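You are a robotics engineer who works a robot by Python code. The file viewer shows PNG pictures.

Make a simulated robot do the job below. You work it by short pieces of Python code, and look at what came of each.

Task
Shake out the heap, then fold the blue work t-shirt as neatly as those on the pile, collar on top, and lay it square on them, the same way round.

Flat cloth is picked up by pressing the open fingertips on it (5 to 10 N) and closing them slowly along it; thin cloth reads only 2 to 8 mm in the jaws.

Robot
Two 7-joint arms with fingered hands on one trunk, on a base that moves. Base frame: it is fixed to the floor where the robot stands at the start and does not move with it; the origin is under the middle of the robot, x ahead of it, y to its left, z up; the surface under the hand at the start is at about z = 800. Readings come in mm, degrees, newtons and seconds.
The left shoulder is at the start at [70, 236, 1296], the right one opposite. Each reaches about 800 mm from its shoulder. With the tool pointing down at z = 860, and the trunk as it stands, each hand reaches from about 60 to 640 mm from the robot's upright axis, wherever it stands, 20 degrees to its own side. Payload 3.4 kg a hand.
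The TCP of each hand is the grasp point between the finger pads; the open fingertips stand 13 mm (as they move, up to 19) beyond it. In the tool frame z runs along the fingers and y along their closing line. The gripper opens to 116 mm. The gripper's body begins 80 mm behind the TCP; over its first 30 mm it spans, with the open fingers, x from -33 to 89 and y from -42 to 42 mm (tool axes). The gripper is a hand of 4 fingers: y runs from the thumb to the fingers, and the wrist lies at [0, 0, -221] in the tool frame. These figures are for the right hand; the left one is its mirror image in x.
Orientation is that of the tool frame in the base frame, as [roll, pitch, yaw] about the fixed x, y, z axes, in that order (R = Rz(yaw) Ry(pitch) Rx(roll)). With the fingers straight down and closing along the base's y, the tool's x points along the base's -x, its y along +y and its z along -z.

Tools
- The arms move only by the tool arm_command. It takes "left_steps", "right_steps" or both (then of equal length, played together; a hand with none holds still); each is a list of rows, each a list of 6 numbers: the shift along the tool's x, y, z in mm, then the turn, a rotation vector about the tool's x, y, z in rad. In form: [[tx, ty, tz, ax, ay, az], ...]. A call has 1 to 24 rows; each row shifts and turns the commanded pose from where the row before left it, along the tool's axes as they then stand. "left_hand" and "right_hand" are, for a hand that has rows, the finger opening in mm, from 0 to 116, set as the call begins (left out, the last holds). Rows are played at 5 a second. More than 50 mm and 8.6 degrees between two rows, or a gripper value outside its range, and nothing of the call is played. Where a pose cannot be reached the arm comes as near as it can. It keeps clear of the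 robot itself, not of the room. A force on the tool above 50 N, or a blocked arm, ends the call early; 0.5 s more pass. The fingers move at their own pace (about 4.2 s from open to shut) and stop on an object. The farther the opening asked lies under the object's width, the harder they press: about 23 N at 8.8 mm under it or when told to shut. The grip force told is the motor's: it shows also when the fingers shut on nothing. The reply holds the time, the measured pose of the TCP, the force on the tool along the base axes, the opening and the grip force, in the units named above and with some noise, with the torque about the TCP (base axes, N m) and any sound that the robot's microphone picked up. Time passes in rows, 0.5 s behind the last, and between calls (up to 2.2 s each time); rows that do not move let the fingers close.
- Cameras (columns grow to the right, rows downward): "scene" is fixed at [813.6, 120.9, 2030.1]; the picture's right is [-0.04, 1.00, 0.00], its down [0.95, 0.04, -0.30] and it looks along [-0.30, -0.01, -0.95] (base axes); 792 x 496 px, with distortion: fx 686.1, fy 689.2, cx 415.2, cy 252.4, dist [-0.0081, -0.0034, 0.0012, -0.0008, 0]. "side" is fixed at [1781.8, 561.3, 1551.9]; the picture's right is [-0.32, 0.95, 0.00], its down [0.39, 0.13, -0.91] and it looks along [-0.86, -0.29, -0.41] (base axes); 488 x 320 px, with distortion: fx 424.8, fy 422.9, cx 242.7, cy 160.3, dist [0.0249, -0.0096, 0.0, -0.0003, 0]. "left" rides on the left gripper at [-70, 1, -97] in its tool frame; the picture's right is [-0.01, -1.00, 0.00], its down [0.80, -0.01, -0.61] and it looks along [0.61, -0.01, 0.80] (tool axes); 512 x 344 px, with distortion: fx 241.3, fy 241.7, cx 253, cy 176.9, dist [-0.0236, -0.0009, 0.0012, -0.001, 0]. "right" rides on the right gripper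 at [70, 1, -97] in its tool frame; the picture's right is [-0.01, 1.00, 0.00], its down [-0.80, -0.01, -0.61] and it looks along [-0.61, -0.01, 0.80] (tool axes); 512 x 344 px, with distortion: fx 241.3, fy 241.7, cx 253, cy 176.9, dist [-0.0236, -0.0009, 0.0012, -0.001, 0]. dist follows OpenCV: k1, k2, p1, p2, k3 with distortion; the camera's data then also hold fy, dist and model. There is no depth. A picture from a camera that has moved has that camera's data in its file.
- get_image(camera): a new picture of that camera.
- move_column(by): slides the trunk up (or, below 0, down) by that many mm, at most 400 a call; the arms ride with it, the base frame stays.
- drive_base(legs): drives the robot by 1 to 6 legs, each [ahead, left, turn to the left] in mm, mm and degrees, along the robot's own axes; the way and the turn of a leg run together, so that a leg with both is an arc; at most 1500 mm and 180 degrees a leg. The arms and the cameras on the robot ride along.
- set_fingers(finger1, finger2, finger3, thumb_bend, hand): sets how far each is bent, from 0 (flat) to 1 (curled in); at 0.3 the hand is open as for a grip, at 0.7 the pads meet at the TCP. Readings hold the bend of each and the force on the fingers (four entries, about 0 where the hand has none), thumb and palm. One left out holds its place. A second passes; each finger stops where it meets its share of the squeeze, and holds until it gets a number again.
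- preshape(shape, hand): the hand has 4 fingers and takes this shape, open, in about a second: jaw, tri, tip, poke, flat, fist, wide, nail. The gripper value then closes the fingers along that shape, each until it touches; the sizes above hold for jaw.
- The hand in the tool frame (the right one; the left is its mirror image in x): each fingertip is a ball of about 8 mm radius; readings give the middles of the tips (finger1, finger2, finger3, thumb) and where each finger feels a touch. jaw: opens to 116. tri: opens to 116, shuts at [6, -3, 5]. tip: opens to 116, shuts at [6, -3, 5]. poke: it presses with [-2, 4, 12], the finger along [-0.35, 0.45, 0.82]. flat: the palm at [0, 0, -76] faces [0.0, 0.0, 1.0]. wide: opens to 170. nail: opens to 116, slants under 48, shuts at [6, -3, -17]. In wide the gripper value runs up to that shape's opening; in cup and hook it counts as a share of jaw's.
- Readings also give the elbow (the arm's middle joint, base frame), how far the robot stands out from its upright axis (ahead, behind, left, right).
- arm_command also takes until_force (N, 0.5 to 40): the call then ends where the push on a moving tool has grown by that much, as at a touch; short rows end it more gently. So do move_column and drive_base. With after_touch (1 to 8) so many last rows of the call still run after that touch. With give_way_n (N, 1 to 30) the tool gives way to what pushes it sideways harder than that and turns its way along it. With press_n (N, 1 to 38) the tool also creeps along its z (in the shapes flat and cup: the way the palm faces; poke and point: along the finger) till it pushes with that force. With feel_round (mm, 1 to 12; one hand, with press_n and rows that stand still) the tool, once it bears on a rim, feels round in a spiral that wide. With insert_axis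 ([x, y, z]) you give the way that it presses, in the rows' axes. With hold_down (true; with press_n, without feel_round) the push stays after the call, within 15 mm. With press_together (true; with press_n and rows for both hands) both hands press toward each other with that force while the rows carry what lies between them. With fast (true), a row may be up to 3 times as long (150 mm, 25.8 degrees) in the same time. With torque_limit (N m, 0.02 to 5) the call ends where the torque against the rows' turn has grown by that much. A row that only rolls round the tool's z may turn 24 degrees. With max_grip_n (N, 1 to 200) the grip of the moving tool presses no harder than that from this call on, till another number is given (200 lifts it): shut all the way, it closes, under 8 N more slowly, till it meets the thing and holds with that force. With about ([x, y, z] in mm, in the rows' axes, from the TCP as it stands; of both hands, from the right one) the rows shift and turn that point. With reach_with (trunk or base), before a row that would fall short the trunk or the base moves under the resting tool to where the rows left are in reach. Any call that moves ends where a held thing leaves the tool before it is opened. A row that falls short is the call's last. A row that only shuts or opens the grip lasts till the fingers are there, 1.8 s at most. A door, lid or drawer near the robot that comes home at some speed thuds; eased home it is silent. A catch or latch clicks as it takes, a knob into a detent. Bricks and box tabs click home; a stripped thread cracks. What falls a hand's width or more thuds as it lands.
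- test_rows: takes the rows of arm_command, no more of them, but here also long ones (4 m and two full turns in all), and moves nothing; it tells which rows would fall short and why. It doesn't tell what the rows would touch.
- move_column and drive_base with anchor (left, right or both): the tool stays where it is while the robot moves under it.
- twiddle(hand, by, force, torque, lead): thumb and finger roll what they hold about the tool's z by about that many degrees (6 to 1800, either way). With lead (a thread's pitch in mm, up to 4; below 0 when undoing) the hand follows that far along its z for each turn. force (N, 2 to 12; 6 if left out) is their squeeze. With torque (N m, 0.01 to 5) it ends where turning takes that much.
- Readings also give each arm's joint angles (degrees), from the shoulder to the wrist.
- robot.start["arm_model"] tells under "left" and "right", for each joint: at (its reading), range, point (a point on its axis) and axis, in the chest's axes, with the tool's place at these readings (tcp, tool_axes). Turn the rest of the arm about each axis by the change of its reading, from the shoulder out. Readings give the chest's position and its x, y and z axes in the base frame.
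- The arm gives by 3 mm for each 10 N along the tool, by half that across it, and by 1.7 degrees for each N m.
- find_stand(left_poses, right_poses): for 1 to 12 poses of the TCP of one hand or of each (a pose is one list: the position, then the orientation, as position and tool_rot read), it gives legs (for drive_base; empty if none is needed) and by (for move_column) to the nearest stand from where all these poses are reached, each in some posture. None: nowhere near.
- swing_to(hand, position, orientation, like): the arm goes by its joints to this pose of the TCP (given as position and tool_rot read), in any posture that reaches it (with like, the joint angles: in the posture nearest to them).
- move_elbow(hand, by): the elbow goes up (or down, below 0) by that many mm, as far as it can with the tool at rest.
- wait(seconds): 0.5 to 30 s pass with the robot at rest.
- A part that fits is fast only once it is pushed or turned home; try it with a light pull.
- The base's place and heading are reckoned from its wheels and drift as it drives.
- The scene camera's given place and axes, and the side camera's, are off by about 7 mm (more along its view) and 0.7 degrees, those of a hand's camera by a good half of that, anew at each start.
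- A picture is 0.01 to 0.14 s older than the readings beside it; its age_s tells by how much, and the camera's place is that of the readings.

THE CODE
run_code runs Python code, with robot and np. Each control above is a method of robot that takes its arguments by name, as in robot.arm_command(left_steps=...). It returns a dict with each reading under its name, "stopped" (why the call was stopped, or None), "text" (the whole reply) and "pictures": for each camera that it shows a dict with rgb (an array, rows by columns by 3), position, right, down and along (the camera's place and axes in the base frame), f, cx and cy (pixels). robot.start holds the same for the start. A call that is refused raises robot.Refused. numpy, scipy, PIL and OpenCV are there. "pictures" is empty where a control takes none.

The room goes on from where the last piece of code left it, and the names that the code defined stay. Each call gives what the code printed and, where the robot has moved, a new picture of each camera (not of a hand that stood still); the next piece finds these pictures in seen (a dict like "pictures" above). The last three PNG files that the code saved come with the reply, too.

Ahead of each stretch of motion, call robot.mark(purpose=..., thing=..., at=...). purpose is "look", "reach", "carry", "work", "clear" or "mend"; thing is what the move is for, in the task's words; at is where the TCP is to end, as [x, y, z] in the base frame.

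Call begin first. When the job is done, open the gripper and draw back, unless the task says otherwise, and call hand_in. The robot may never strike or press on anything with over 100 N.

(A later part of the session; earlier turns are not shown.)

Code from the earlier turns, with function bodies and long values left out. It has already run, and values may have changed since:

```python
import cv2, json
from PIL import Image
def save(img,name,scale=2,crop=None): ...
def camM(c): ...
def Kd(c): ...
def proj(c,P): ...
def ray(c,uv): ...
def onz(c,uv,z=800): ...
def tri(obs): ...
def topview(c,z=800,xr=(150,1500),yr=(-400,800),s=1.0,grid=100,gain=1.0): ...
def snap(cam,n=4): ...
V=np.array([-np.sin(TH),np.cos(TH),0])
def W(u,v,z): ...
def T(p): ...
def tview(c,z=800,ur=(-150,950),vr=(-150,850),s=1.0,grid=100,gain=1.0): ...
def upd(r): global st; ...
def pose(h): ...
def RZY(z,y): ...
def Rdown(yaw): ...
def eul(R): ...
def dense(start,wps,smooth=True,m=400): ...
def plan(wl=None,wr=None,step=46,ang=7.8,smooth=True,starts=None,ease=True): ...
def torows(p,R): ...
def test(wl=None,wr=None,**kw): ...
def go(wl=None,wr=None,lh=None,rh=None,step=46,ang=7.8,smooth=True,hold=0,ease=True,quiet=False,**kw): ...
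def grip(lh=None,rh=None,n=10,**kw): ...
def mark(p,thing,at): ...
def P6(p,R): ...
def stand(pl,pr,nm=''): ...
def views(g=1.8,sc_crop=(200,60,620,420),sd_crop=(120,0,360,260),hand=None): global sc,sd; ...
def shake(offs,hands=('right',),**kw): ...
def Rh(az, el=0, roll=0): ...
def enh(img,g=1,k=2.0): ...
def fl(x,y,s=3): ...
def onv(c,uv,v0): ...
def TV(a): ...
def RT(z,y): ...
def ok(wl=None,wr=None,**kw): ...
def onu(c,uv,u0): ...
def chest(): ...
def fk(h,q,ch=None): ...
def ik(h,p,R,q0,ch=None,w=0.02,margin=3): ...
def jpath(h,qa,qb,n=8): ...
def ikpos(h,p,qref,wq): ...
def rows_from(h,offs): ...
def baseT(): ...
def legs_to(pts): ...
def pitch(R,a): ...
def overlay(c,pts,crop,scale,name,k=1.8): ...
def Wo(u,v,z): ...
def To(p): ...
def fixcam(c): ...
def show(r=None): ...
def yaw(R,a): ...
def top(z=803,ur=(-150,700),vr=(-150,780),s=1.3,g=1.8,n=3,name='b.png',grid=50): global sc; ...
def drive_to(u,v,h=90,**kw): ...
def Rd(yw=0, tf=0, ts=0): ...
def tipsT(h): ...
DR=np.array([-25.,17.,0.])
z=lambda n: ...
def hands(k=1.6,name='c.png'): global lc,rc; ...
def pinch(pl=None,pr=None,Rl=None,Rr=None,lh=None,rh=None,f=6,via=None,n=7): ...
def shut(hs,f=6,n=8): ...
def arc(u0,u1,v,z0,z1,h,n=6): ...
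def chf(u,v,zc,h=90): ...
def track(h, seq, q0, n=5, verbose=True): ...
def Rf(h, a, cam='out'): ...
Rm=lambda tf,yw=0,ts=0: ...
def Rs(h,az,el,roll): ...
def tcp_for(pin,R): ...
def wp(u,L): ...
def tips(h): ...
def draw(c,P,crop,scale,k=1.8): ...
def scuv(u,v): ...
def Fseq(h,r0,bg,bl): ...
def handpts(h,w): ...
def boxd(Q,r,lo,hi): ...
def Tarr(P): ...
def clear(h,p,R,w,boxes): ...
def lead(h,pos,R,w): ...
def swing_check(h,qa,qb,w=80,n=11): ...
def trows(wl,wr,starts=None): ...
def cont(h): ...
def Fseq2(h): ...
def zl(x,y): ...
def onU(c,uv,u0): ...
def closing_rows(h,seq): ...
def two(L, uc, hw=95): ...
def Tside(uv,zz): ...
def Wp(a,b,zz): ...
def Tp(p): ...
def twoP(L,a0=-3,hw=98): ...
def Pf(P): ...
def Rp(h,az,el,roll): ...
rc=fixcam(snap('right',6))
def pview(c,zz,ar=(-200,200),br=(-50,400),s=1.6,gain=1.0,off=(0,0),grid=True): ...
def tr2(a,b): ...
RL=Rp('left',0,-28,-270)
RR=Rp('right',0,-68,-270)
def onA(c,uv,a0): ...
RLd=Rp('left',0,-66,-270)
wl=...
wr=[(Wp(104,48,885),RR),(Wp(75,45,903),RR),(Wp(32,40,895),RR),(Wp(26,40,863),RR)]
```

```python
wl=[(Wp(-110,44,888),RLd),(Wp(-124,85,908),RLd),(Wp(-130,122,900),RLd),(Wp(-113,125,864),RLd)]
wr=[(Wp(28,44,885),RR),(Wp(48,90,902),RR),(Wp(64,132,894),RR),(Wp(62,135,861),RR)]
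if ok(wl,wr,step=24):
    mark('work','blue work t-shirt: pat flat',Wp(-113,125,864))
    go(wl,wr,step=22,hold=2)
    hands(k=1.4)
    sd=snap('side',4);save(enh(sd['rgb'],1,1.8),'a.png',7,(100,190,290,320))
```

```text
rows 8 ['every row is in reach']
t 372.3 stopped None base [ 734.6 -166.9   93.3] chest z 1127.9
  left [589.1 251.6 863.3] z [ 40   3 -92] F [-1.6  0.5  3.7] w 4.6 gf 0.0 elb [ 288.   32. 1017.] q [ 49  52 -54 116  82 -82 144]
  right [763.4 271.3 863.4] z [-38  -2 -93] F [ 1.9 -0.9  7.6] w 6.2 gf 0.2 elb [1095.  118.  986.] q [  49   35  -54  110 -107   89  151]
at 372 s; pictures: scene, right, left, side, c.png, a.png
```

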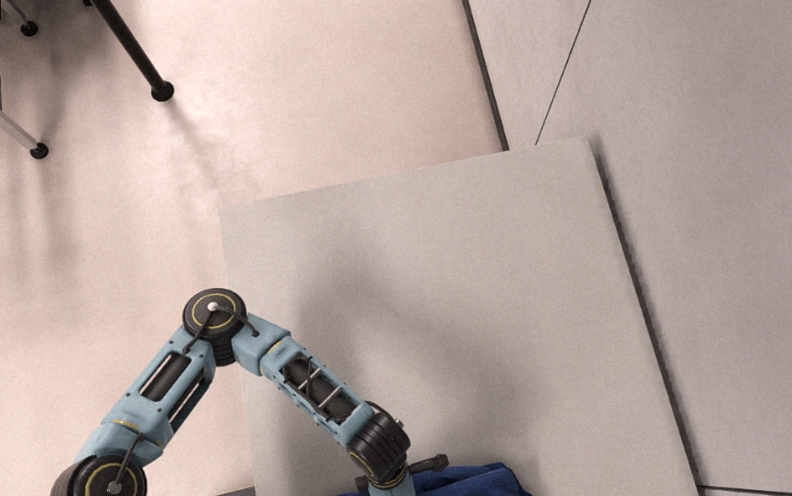

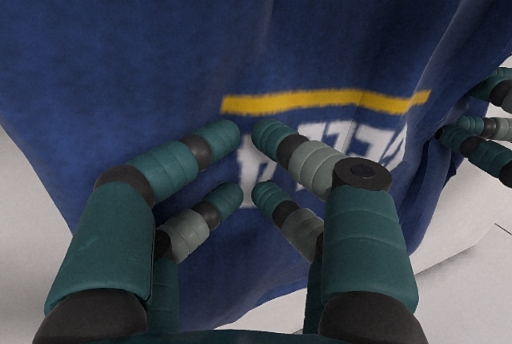

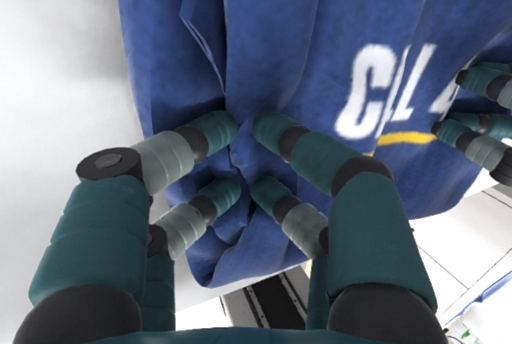

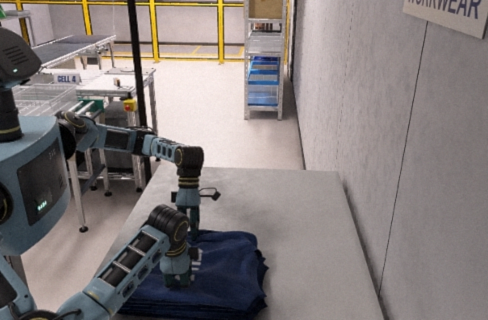

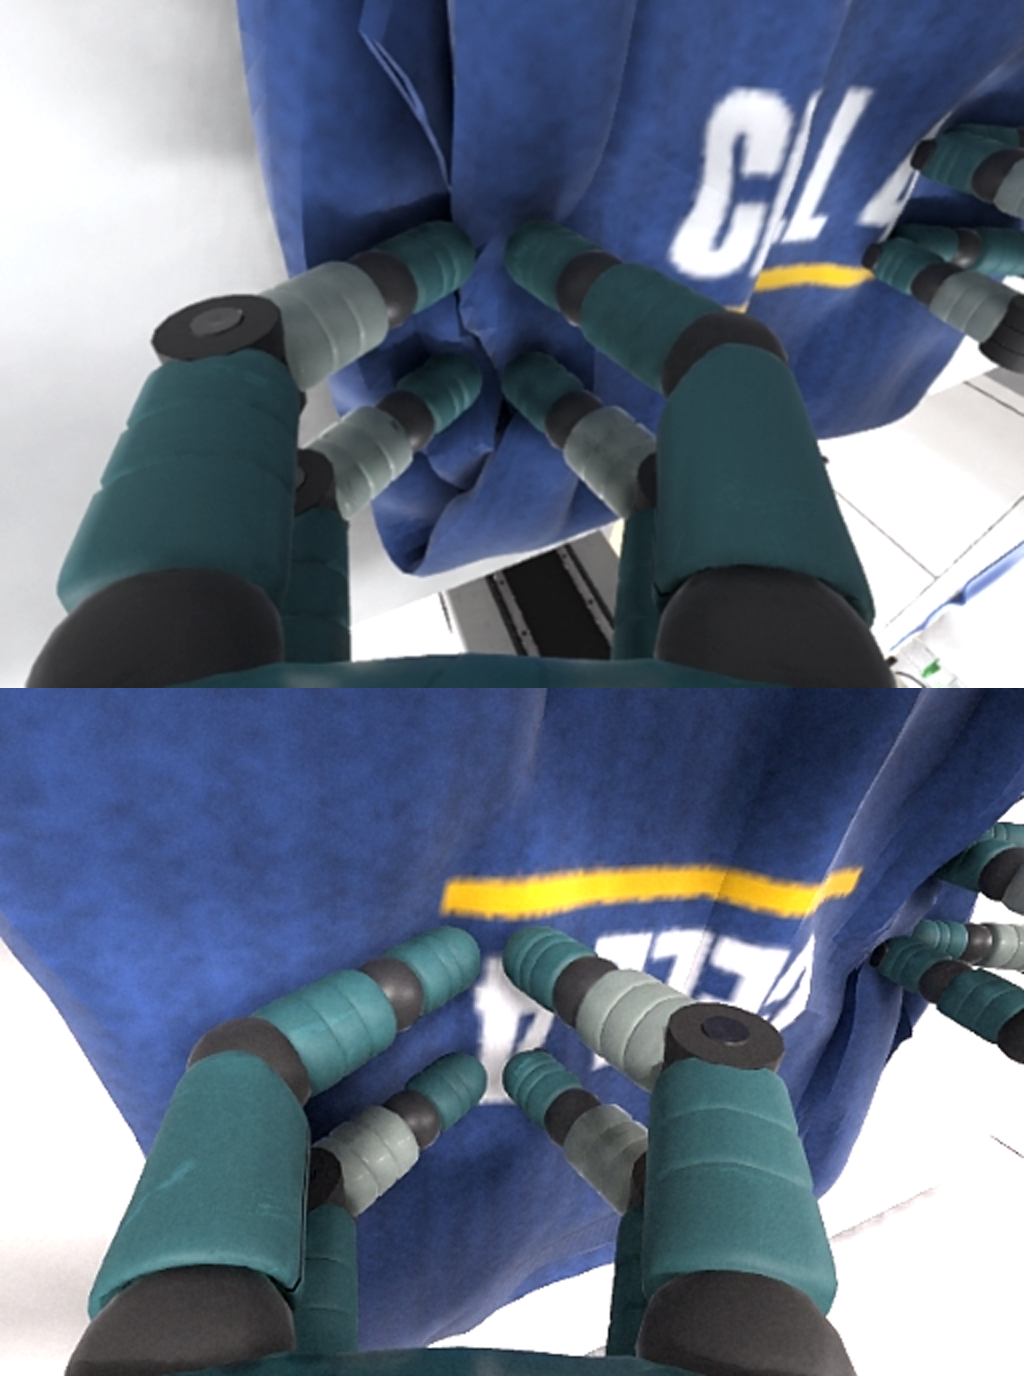

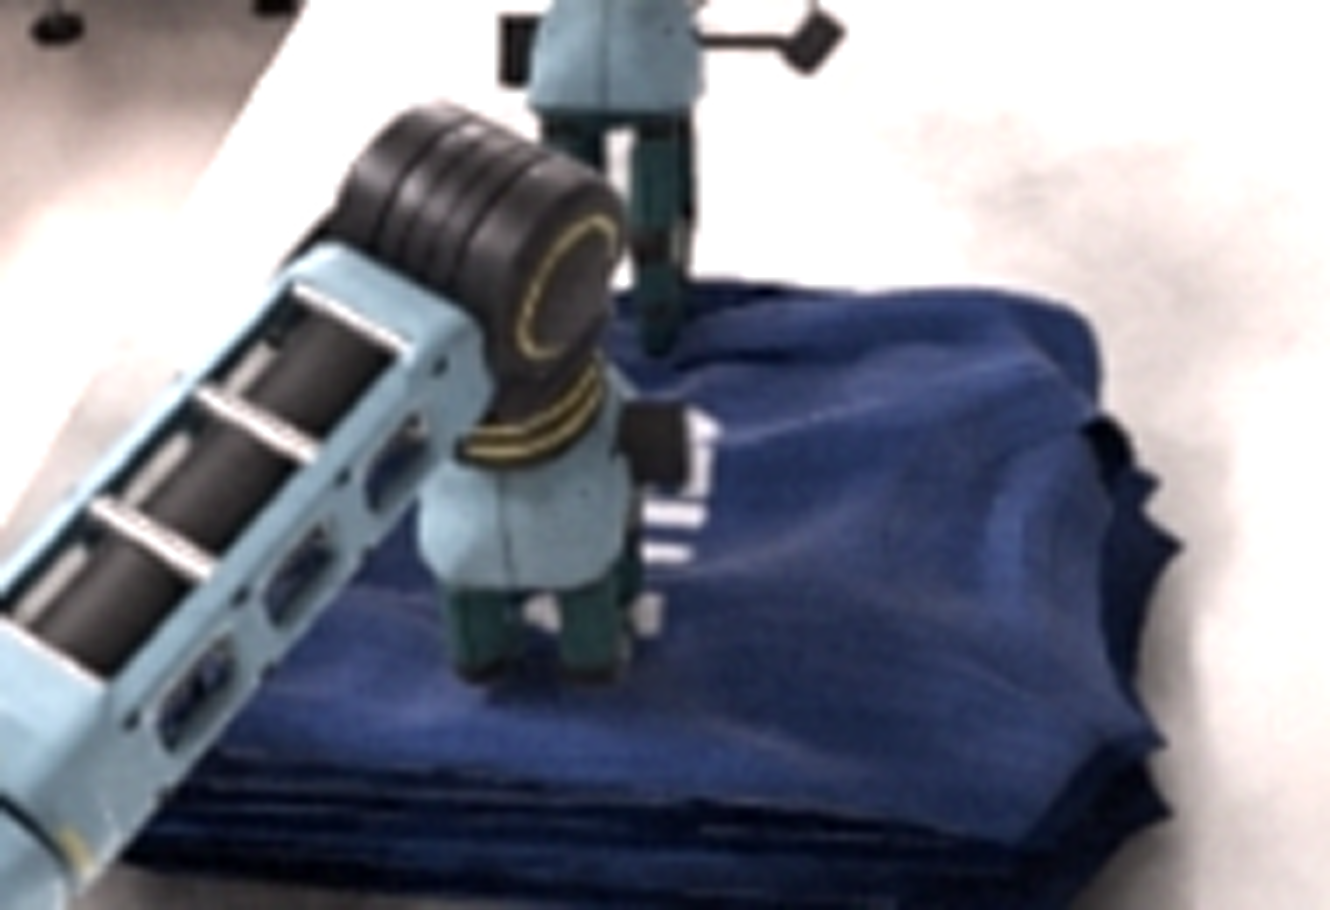

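```python
RLe=Rp('left',0,-72,-270)
wl=[(Wp(-117,128,892),RLd),(Wp(-108,200,945),RLe),(Wp(-85,275,950),RLe)]
if ok(wl,None,step=30):
    mark('reach','blue work t-shirt: left shoulder',Wp(-85,270,866))
    go(wl,None,step=28)
    lc=fixcam(snap('left',5));sd=snap('side',4);sc=snap('scene',4)
    save(enh(lc['rgb'],1,1.3),'c.png',2.5)
    Image.fromarray(np.hstack([pview(lc,858,gain=1.3),pview(sc,852,gain=2.4,off=(0,-8))])).save('b.png')
    save(enh(sd['rgb'],1,1.8),'a.png',7,(100,190,290,320))
```

```text
rows 8 ['every row is in reach']
t 375.3 stopped None base [ 734.6 -166.9   93.3] chest z 1127.8
  left [608.3 403.4 948.5] z [ 31   2 -95] F [ 0.  -0.4  0.9] w 7.5 gf 0.0 elb [ 397.  143. 1072.] q [ 74  23 -56  69  80 -98 131]
  right [762.8 271.2 864.2] z [-38  -2 -93] F [ 0.2 -1.5  8.8] w 6.4 gf 0.1 elb [1095.  118.  986.] q [  49   35  -54  110 -107   89  151]
at 375 s; pictures: scene, left, side, c.png, b.png, a.png
```

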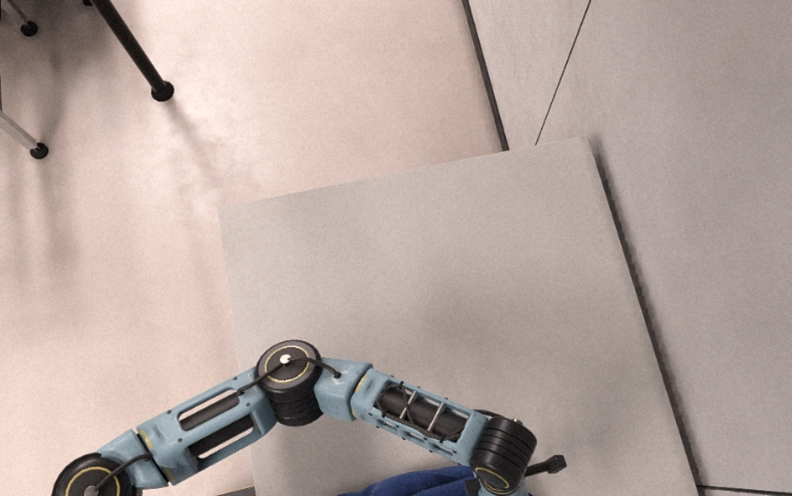

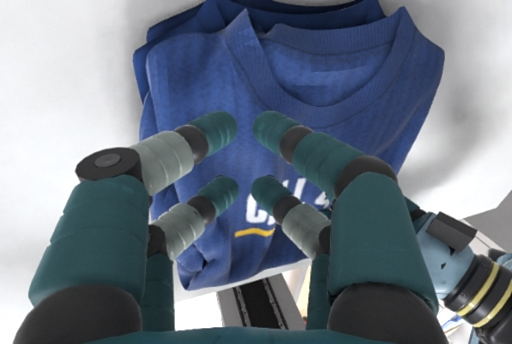

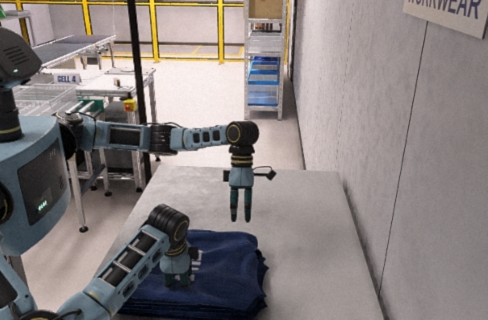

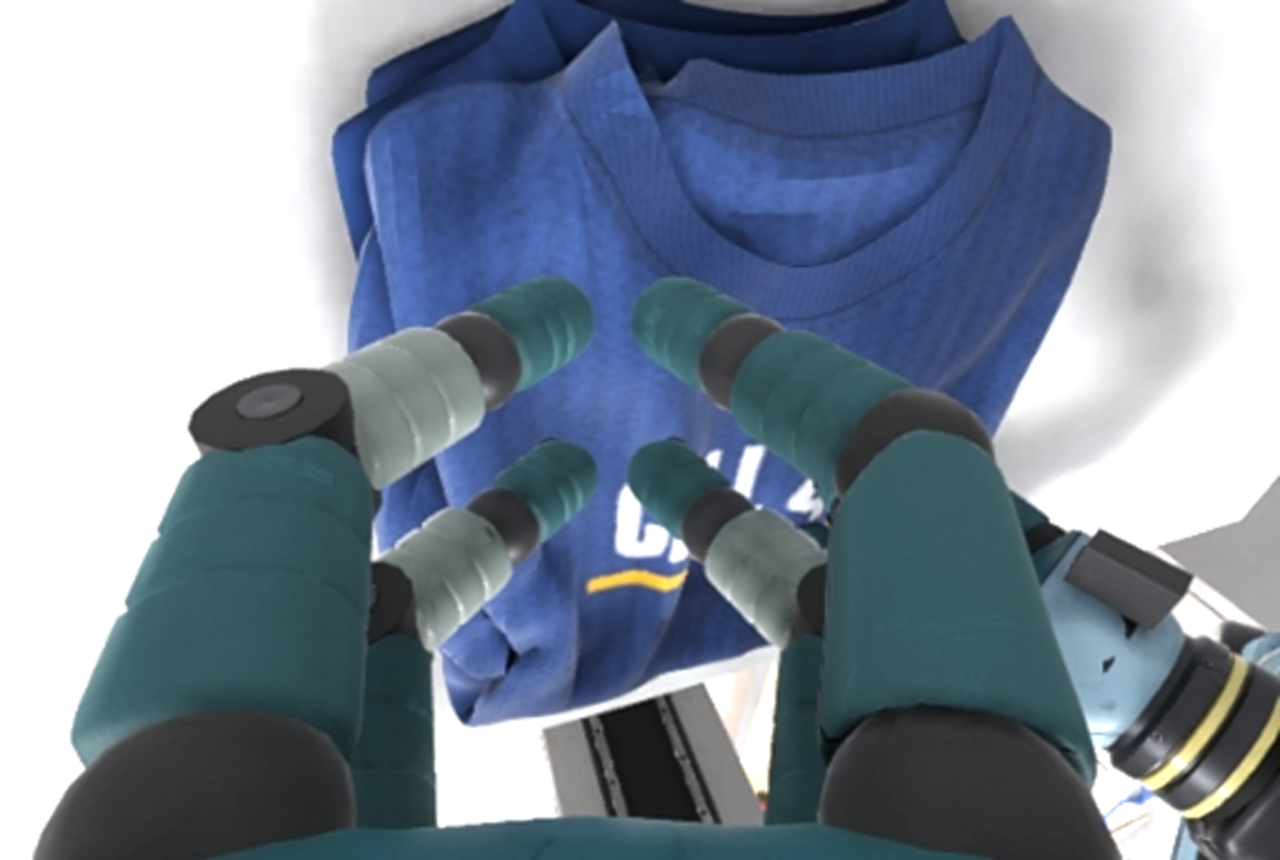

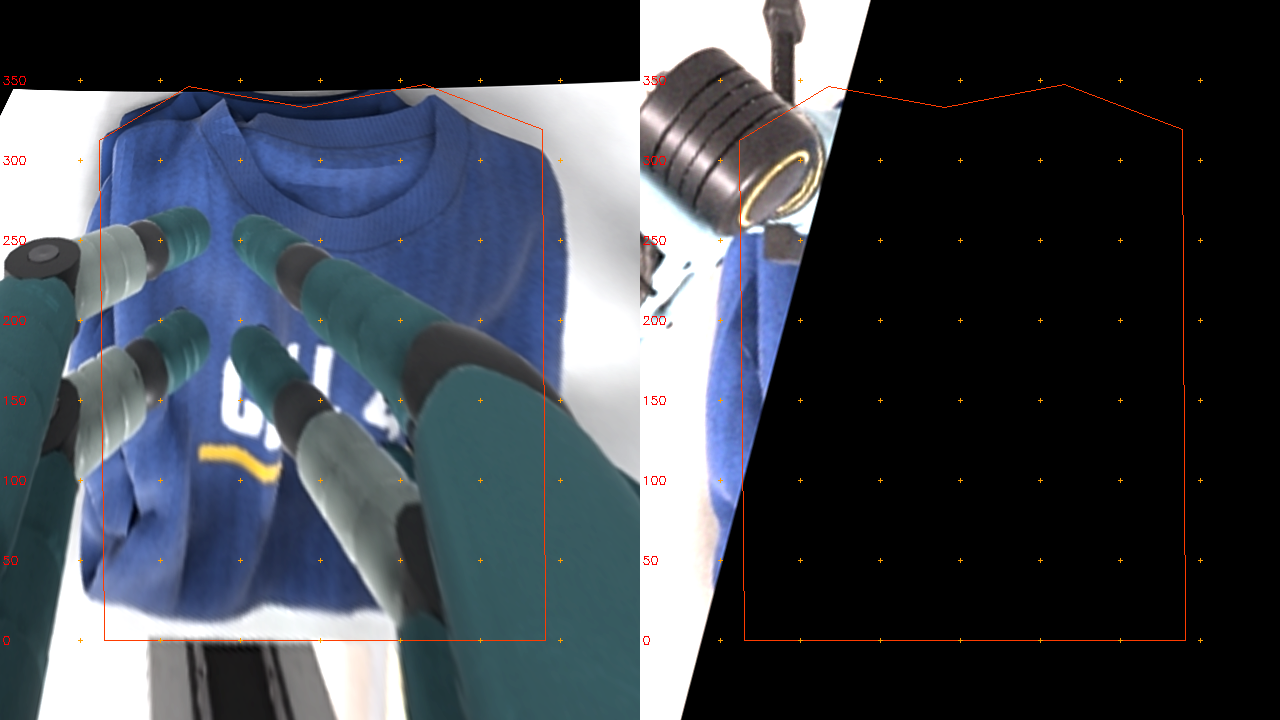

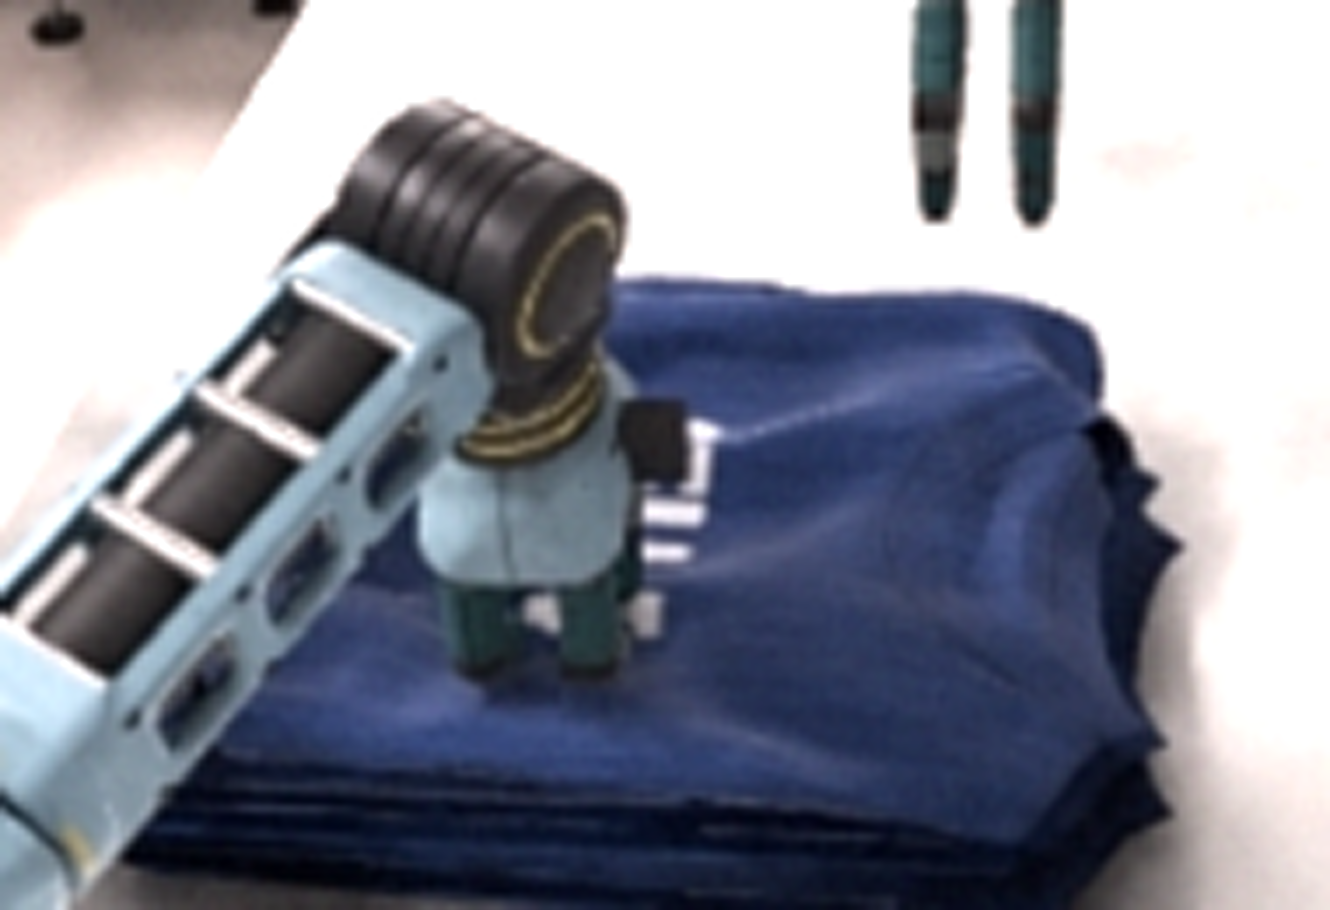

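```python
wl=[(Wp(-74,266,900),RLe),(Wp(-76,266,872),RLe),(Wp(-86,272,865),RLe)]
if ok(wl,None,step=20):
    mark('work','blue work t-shirt: pat the left shoulder flat',Wp(-86,272,865))
    go(wl,None,step=18,hold=2)
    wl=[(Wp(-88,272,895),RLe),(Wp(-115,245,965),RLe),(Wp(-130,230,1010),RLe)]
    wr=[(Wp(64,135,892),RR),(Wp(110,115,960),RR),(Wp(140,100,1010),Rp('right',0,-70,-270))]
    if ok(wl,wr,step=30):
        mark('clear','blue work t-shirt: hands up',Wp(-130,230,1010))
        go(wl,wr,step=30,lh=40,rh=40)
        lc=fixcam(snap('left',6));rc=fixcam(snap('right',6));sd=snap('side',5);sc=snap('scene',4)
        Image.fromarray(np.hstack([pview(lc,858,gain=1.3),pview(rc,858,gain=2.1)])).save('b.png')
        Image.fromarray(np.vstack([cv2.resize(enh(c['rgb'],1,kk),None,fx=2,fy=2,interpolation=cv2.INTER_CUBIC) for c,kk in ((lc,1.2),(rc,1.8))])).save('c.png')
        save(enh(sd['rgb'],1,1.8),'a.png',7,(100,190,290,320))
```

```text
rows 6 ['every row is in reach']
t 377.8 stopped None base [ 734.6 -166.9   93.3] chest z 1128.9
  left [608.  398.8 865.4] z [ 30   2 -95] F [ 1.7 -1.6  2.7] w 6.2 gf 0.1 elb [ 393.  130. 1038.] q [ 66  24 -60  70  77 -89 128]
  right [763.  271.1 864.4] z [-38  -2 -92] F [-0.5 -1.1  9. ] w 4.8 gf 0.0 elb [1095.  118.  987.] q [  49   35  -54  110 -108   89  151]
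rows 7 ['every row is in reach']
t 380.8 stopped None base [ 734.6 -166.9   93.3] chest z 1127.6
  left [ 565.5  356.  1009.2] z [ 31   2 -95] F [-0.3 -0.1 -0.1] w 40.0 gf 0.0 elb [ 347.  119. 1087.] q [  76   34  -52   84   88 -105  137]
  right [ 842.   241.9 1007.3] z [-34  -2 -94] F [ 0.4 -0.8 -0.2] w 39.2 gf 0.0 elb [1153.  115. 1072.] q [ 67  50 -47 120 -82 100 157]
at 381 s; pictures: scene, right, left, side, b.png, c.png, a.png
```

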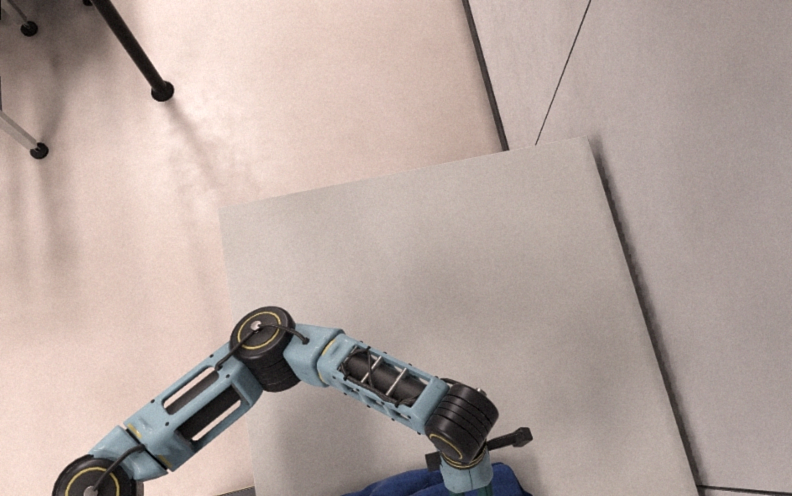

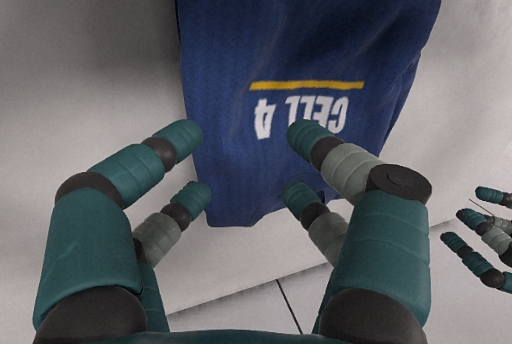

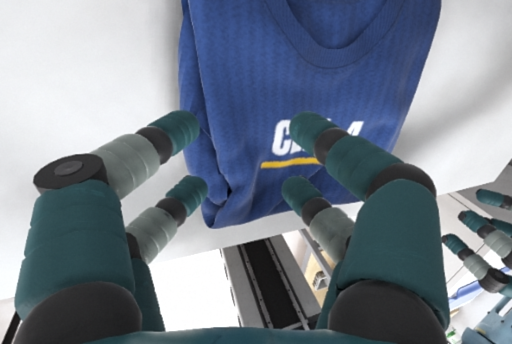

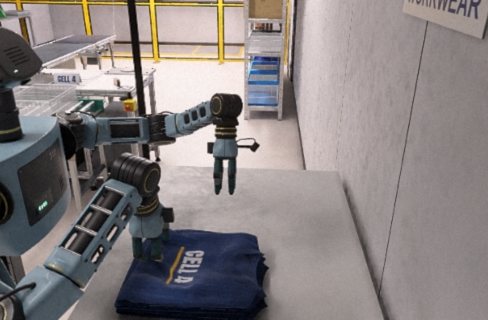

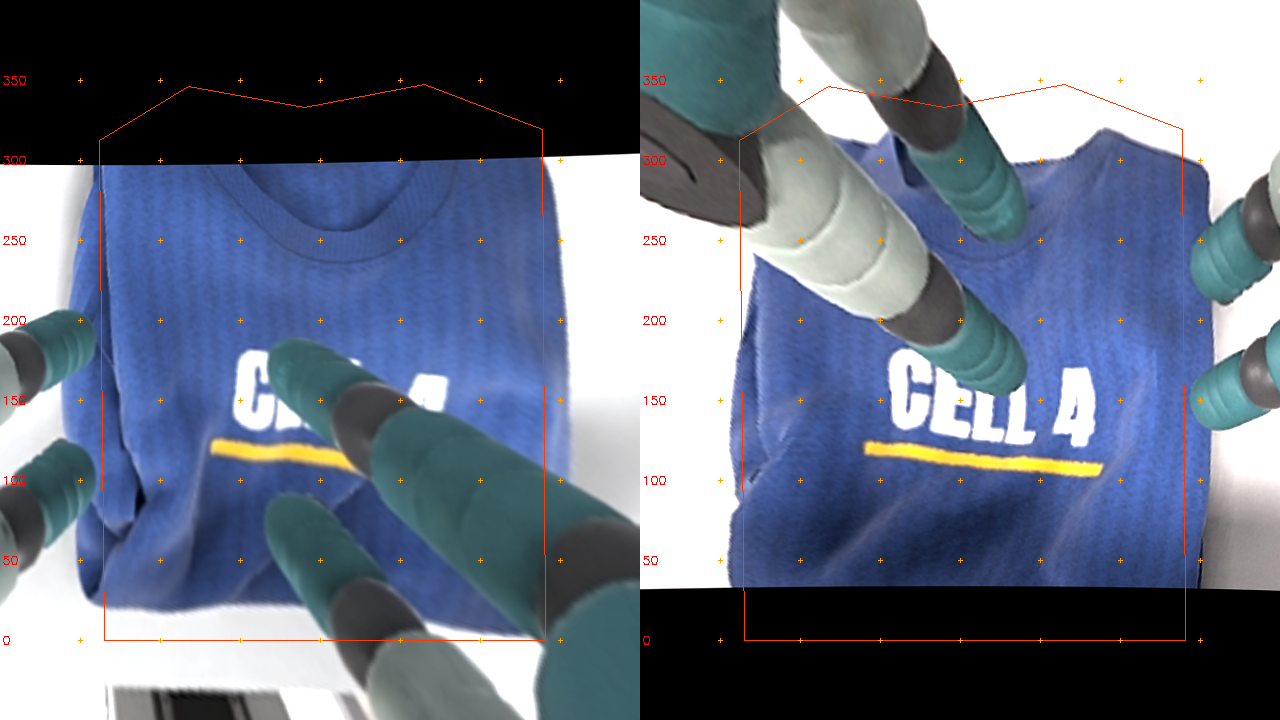

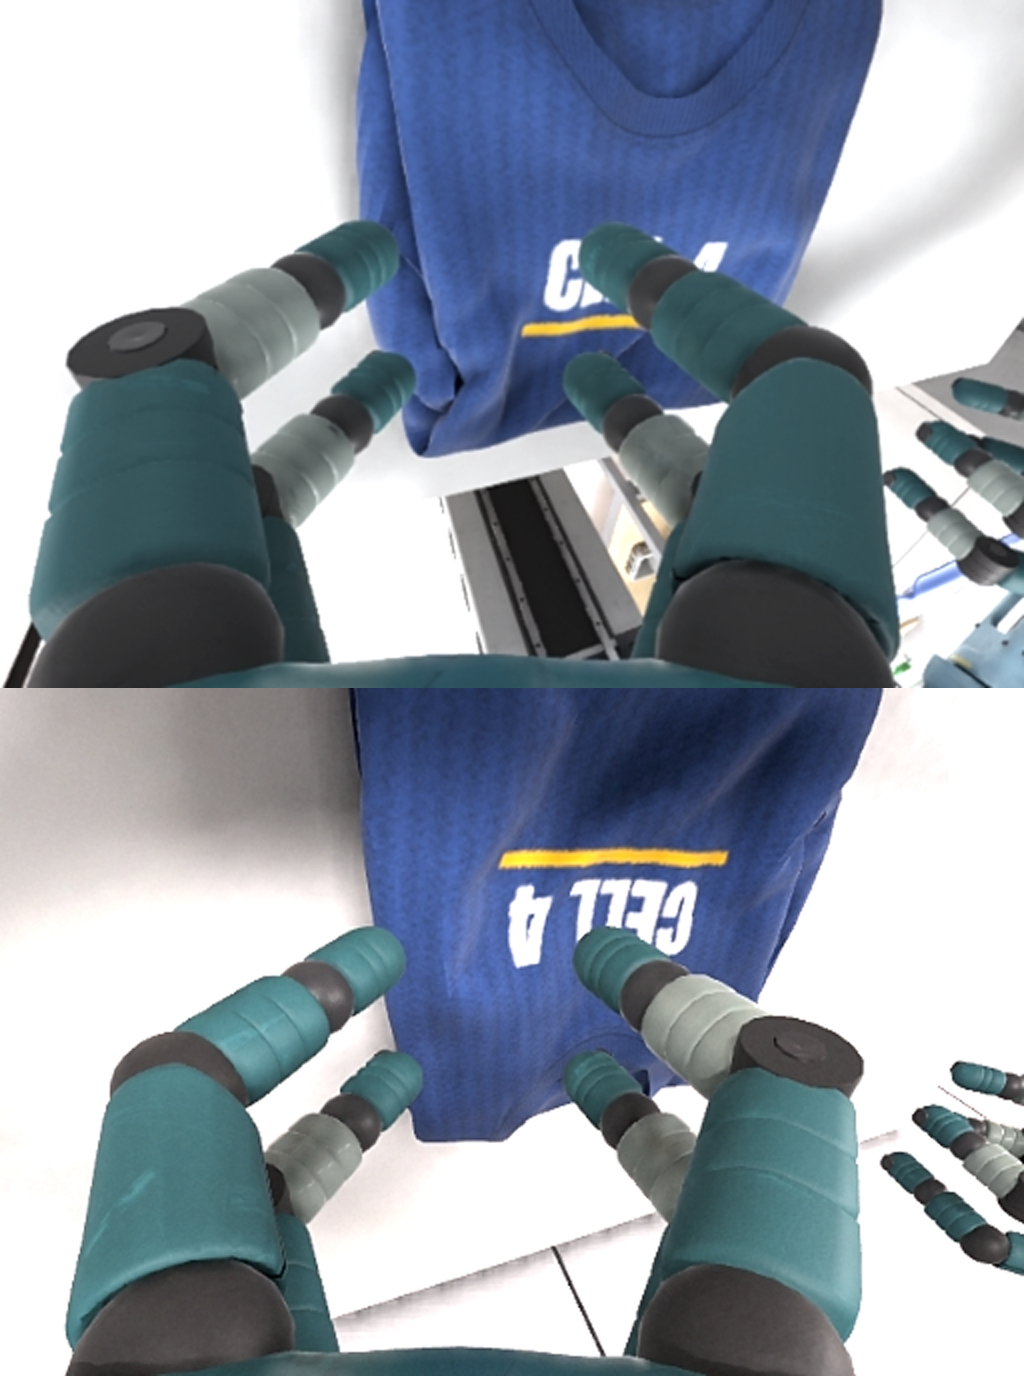

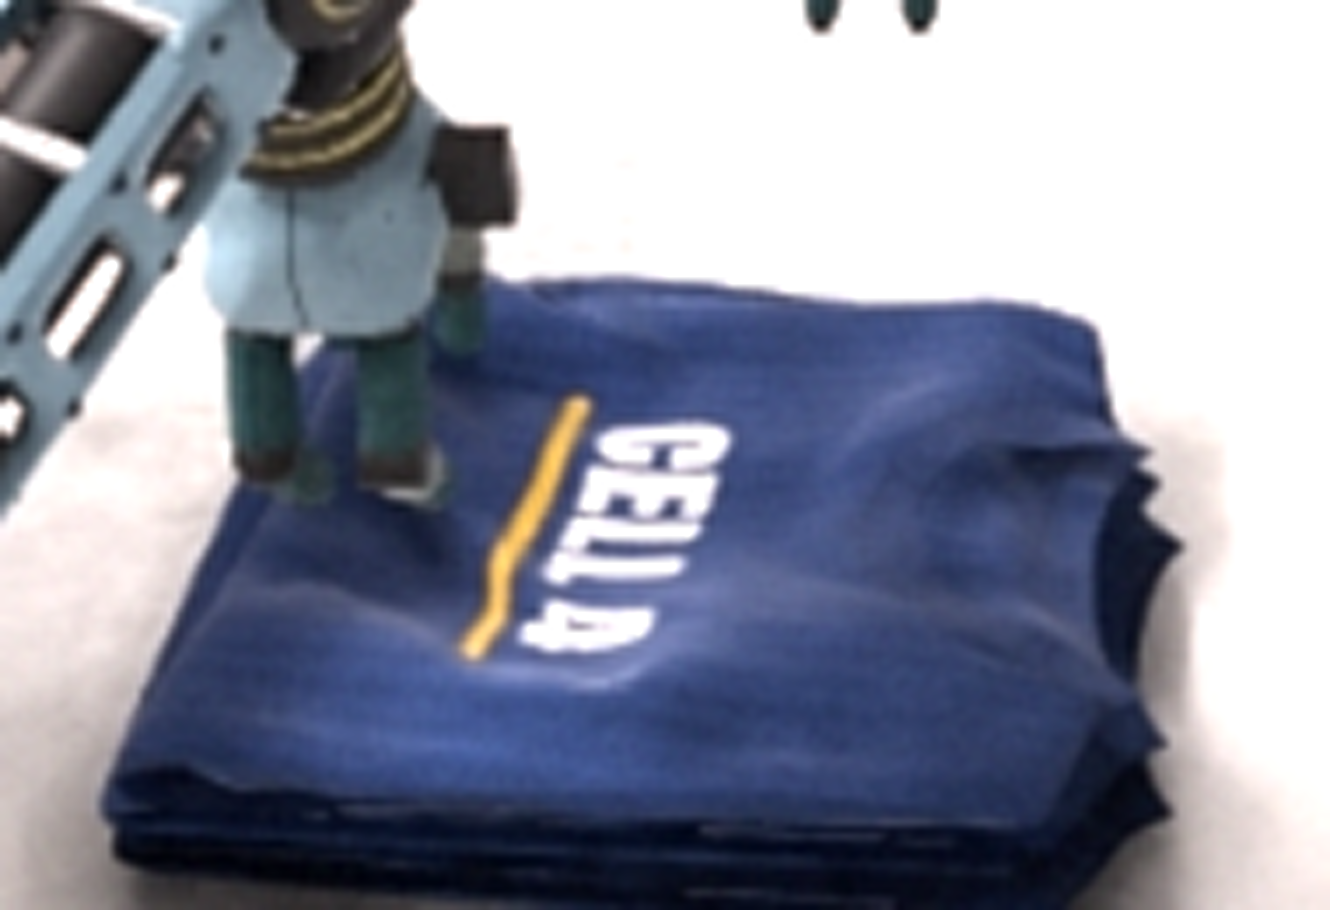

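```python
def tri3(l=None,r=None,s=None):
    obs=[]
    if l is not None:obs.append((lc,np.array([l],float)/2))
    if r is not None:obs.append((rc,(np.array([r],float)-[0,688])/2))
    if s is not None:
        c=dict(sd);c['position']=sd['position']+V*18;obs.append((c,np.array([s],float)/7+[100,190]-0.43))
    p,e=tri(obs);return Pf(p),np.round(e,1)
print('line left end',tri3(l=(523,331),r=(726,860)),tri3(l=(523,331),r=(726,860),s=(583,400)))
print('line right end',tri3(r=(501,861),s=(468,655)))
print('4 top',tri3(l=(722,243),r=(520,966)))
print('collar seam',tri3(l=(665,136),r=(612,1032)))
print('R shoulder',tri3(r=(418,1141),s=(1042,828)),'R neck',tri3(r=(500,1141),s=(1138,698)))
# plane sweep between the hand cameras
zs=np.arange(835,896,2.)
def g(c,zz):
    im=pview(c,zz,ar=(-170,170),br=(20,310),s=1.0,grid=False).astype(np.float32)
    m=((im[...,2]>im[...,1]*1.25)|(im.min(2)>150)|(im[...,0]>im[...,2]*1.6))
    x=np.log(im.mean(2)+5);x=cv2.GaussianBlur(x,(0,0),1.2)-cv2.GaussianBlur(x,(0,0),6)
    return x,((im[...,2]>im[...,1]*1.25)).astype(np.float32)
S=[]
for zz in zs:
    (a,ma),(b,mb)=g(lc,zz),g(rc,zz);m=cv2.erode(ma*mb,np.ones((9,9)));B_=lambda x:cv2.GaussianBlur(x*m,(0,0),11)
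    S.append(np.where(B_(np.ones_like(a))>0.35,B_(a*b)/np.sqrt(B_(a*a)*B_(b*b)+1e-12),-1))
S=np.array(S);H=zs[S.argmax(0)];Q=S.max(0)
for b in range(290,20,-30):
    print(b,' '.join('%4d'%H[310-b,a+170] if Q[310-b,a+170]>0.4 else '   .' for a in range(-135,151,30)))
```

```text
line left end (array([-65. , 121.3, 856. ]), array([2.7, 2.7])) (array([-64.9, 120.9, 856. ]), array([2.5, 3. , 0.7]))
line right end (array([ 88.9, 105.8, 861.5]), array([0.4, 0.4]))
4 top (array([ 75.7, 166.8, 860.1]), array([2.7, 2.7]))
collar seam (array([  8.2, 235.8, 862.6]), array([1.9, 1.9]))
R shoulder (array([153.3, 303.5, 850.9]), array([0.4, 0.4])) R neck (array([ 87.7, 334.9, 846.5]), array([0.4, 0.4]))
290    .    .    .    .    .    .  851    .    .    .
260    .    .    .    .    .    .    .    .    .    .
230    .    .    .    .    .    .    .  863  891  843
200  855  857    .    .    .    .    .    .  857  869
170  857  857  853    .    .    .    .  861    .  867
140  859    .  857    .    .    .    .    .  847    .
110    .    .  857  861    .    .    .    .    .    .
80    .    .    .  885    .  857    .    .    .    .
50    .    .  881    .    .    .  857    .    .    .
at 381 s; pictures: none, as the robot has not moved
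```

```python
c=dict(sd);c['position']=sd['position']+V*18
for s_ in ((490,272),(540,286),(620,278),(750,287),(860,303),(1000,299),(1090,322)):
    uv=np.array(s_)/7+[100,190]-0.43
    print(s_,[onA(c,uv,a0) for a0 in (-150,-130,-110)])
# left-edge silhouette as the right hand camera sees it
for r_ in ((880,690),(858,760),(838,800),(825,860),(800,905),(775,960)):
    uv=(np.array(r_)-[0,688])/2
    print(r_,[onA(rc,uv,a0) for a0 in (-150,-130,-110)])
save(enh(lc['rgb'],1,1.5),'a.png',5,(170,60,400,250))
save(enh(rc['rgb'],1,2.4),'b.png',4,(170,0,450,235))
```

```text
(490, 272) [array([-150.,   68.,  858.]), array([-130.,   73.,  872.]), array([-110.,   77.,  885.])]
(540, 286) [array([-150.,   88.,  852.]), array([-130.,   93.,  865.]), array([-110.,   97.,  879.])]
(620, 278) [array([-150.,  122.,  856.]), array([-130.,  126.,  870.]), array([-110.,  129.,  883.])]
(750, 287) [array([-150.,  176.,  853.]), array([-130.,  179.,  866.]), array([-110.,  182.,  880.])]
(860, 303) [array([-150.,  222.,  846.]), array([-130.,  224.,  859.]), array([-110.,  226.,  873.])]
(1000, 299) [array([-150.,  281.,  849.]), array([-130.,  281.,  862.]), array([-110.,  282.,  876.])]
(1090, 322) [array([-150.,  318.,  838.]), array([-130.,  318.,  852.]), array([-110.,  318.,  866.])]
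(880, 690) [array([-150.,   35.,  852.]), array([-130.,   34.,  868.]), array([-110.,   34.,  883.])]
(858, 760) [array([-150.,   71.,  854.]), array([-130.,   68.,  869.]), array([-110.,   66.,  884.])]
(838, 800) [array([-150.,   95.,  850.]), array([-130.,   91.,  865.]), array([-110.,   87.,  881.])]
(825, 860) [array([-150.,  132.,  856.]), array([-130.,  125.,  871.]), array([-110.,  119.,  886.])]
(800, 905) [array([-150.,  166.,  849.]), array([-130.,  158.,  865.]), array([-110.,  149.,  881.])]
(775, 960) [array([-150.,  214.,  845.]), array([-130.,  203.,  861.]), array([-110.,  191.,  877.])]
at 381 s; pictures: a.png, b.png
```

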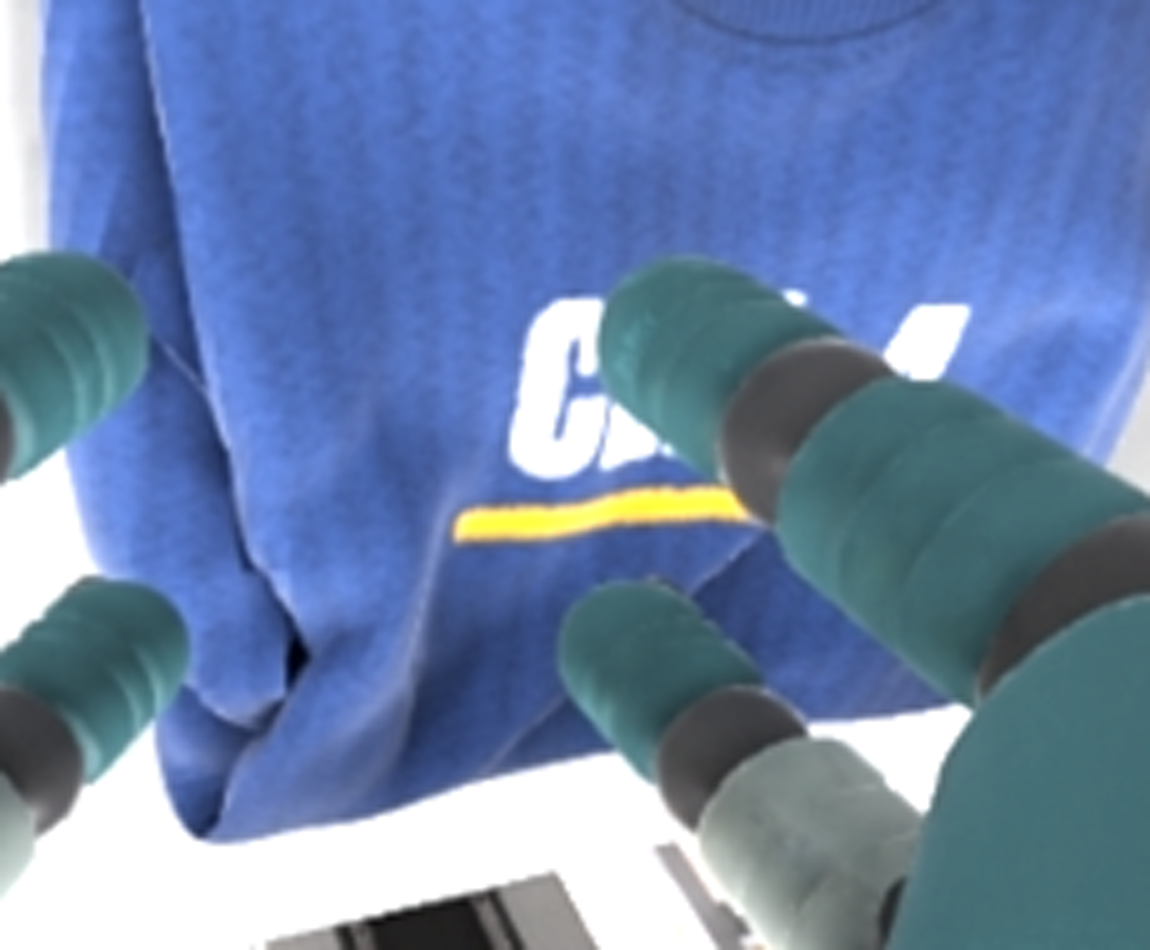

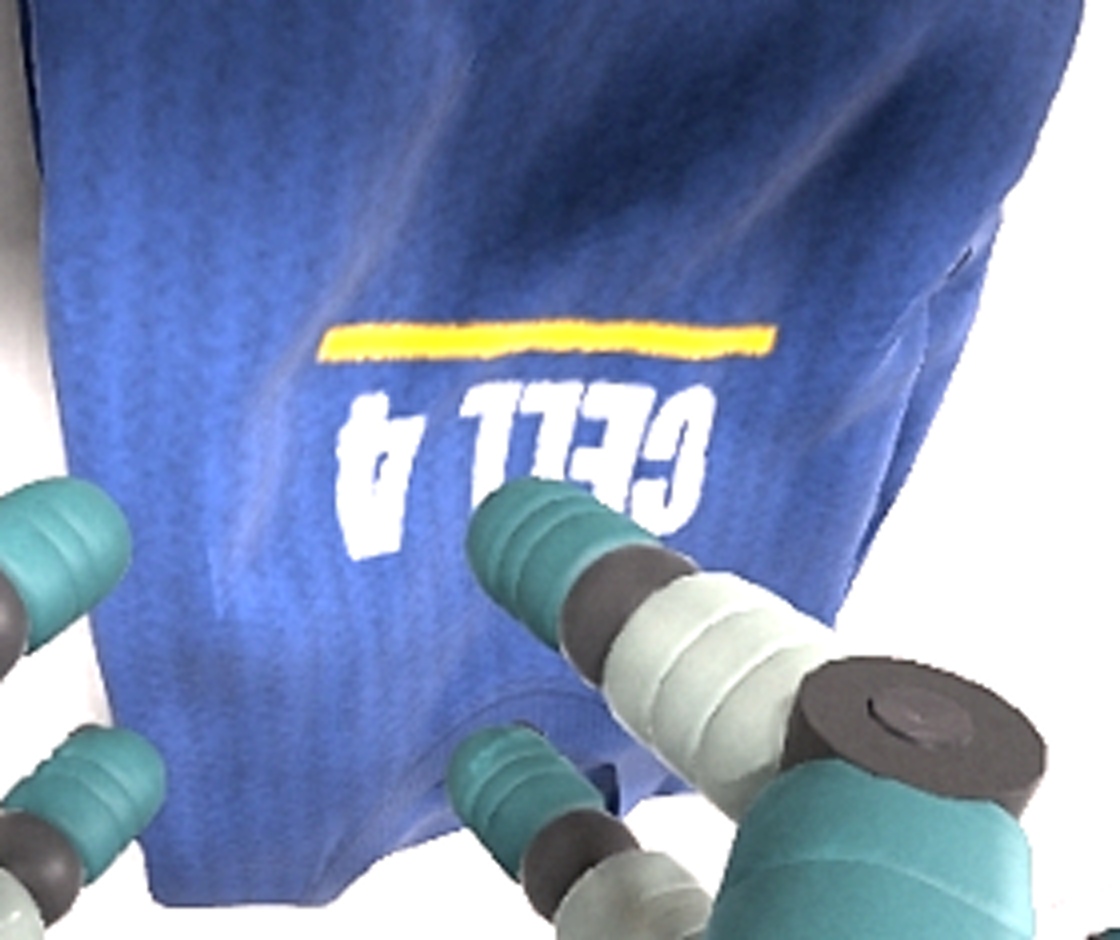

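```python
QL=Rp('left',0,-80,-180);QR=Rp('right',0,-80,-180)
wl=[(Wp(-190,195,940),Rp('left',0,-77,-205)),(Wp(-203,175,880),QL),(Wp(-200,175,851),QL)]
wr=[(Wp(192,150,940),Rp('right',0,-77,-205)),(Wp(203,178,880),QR),(Wp(200,180,851),QR)]
sl=[(Wp(-162,175,851),QL)];sr=[(Wp(165,182,851),QR)]
if ok(wl+sl,wr+sr,step=30):
    mark('work','blue work t-shirt: square it on the pile',Wp(-162,175,851))
    go(wl,wr,step=28,lh=100,rh=100,quiet=True)
    hands(k=1.4,name='b.png')
    show()
    print([Tp(x-TV(DR)) for x in tips('left')],[Tp(x-TV(DR)) for x in tips('right')])
```

```text
rows 15 ['every row is in reach']
t 384.2 stopped None base [ 734.6 -166.9   93.3] chest z 1127.6
  left [499.  296.7 850.9] z [ 18   1 -98] F [ 2.5 -0.8  1.1] w 100.5 gf 0.0 elb [ 283.   45. 1046.] q [ 60  53 -62 103  80 -89  44]
  right [898.  323.5 850.7] z [-17  -1 -99] F [ 0.5  0.4 -0.7] w 100.8 gf 0.1 elb [1147.  106. 1032.] q [  57   49  -59  102 -103   92   46]
[array([-180.4,  231.3,  849.3]), array([-218.1,  233.4,  842.8]), array([-218.8,  117.6,  842.6]), array([-180.8,  117.4,  849.3])] [array([217.8, 121. , 842.3]), array([179.9, 121.4, 848.8]), array([179.7, 237.4, 849.6]), array([216.6, 236.9, 842.1])]
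at 384 s; pictures: scene, right, left, side, b.png
```

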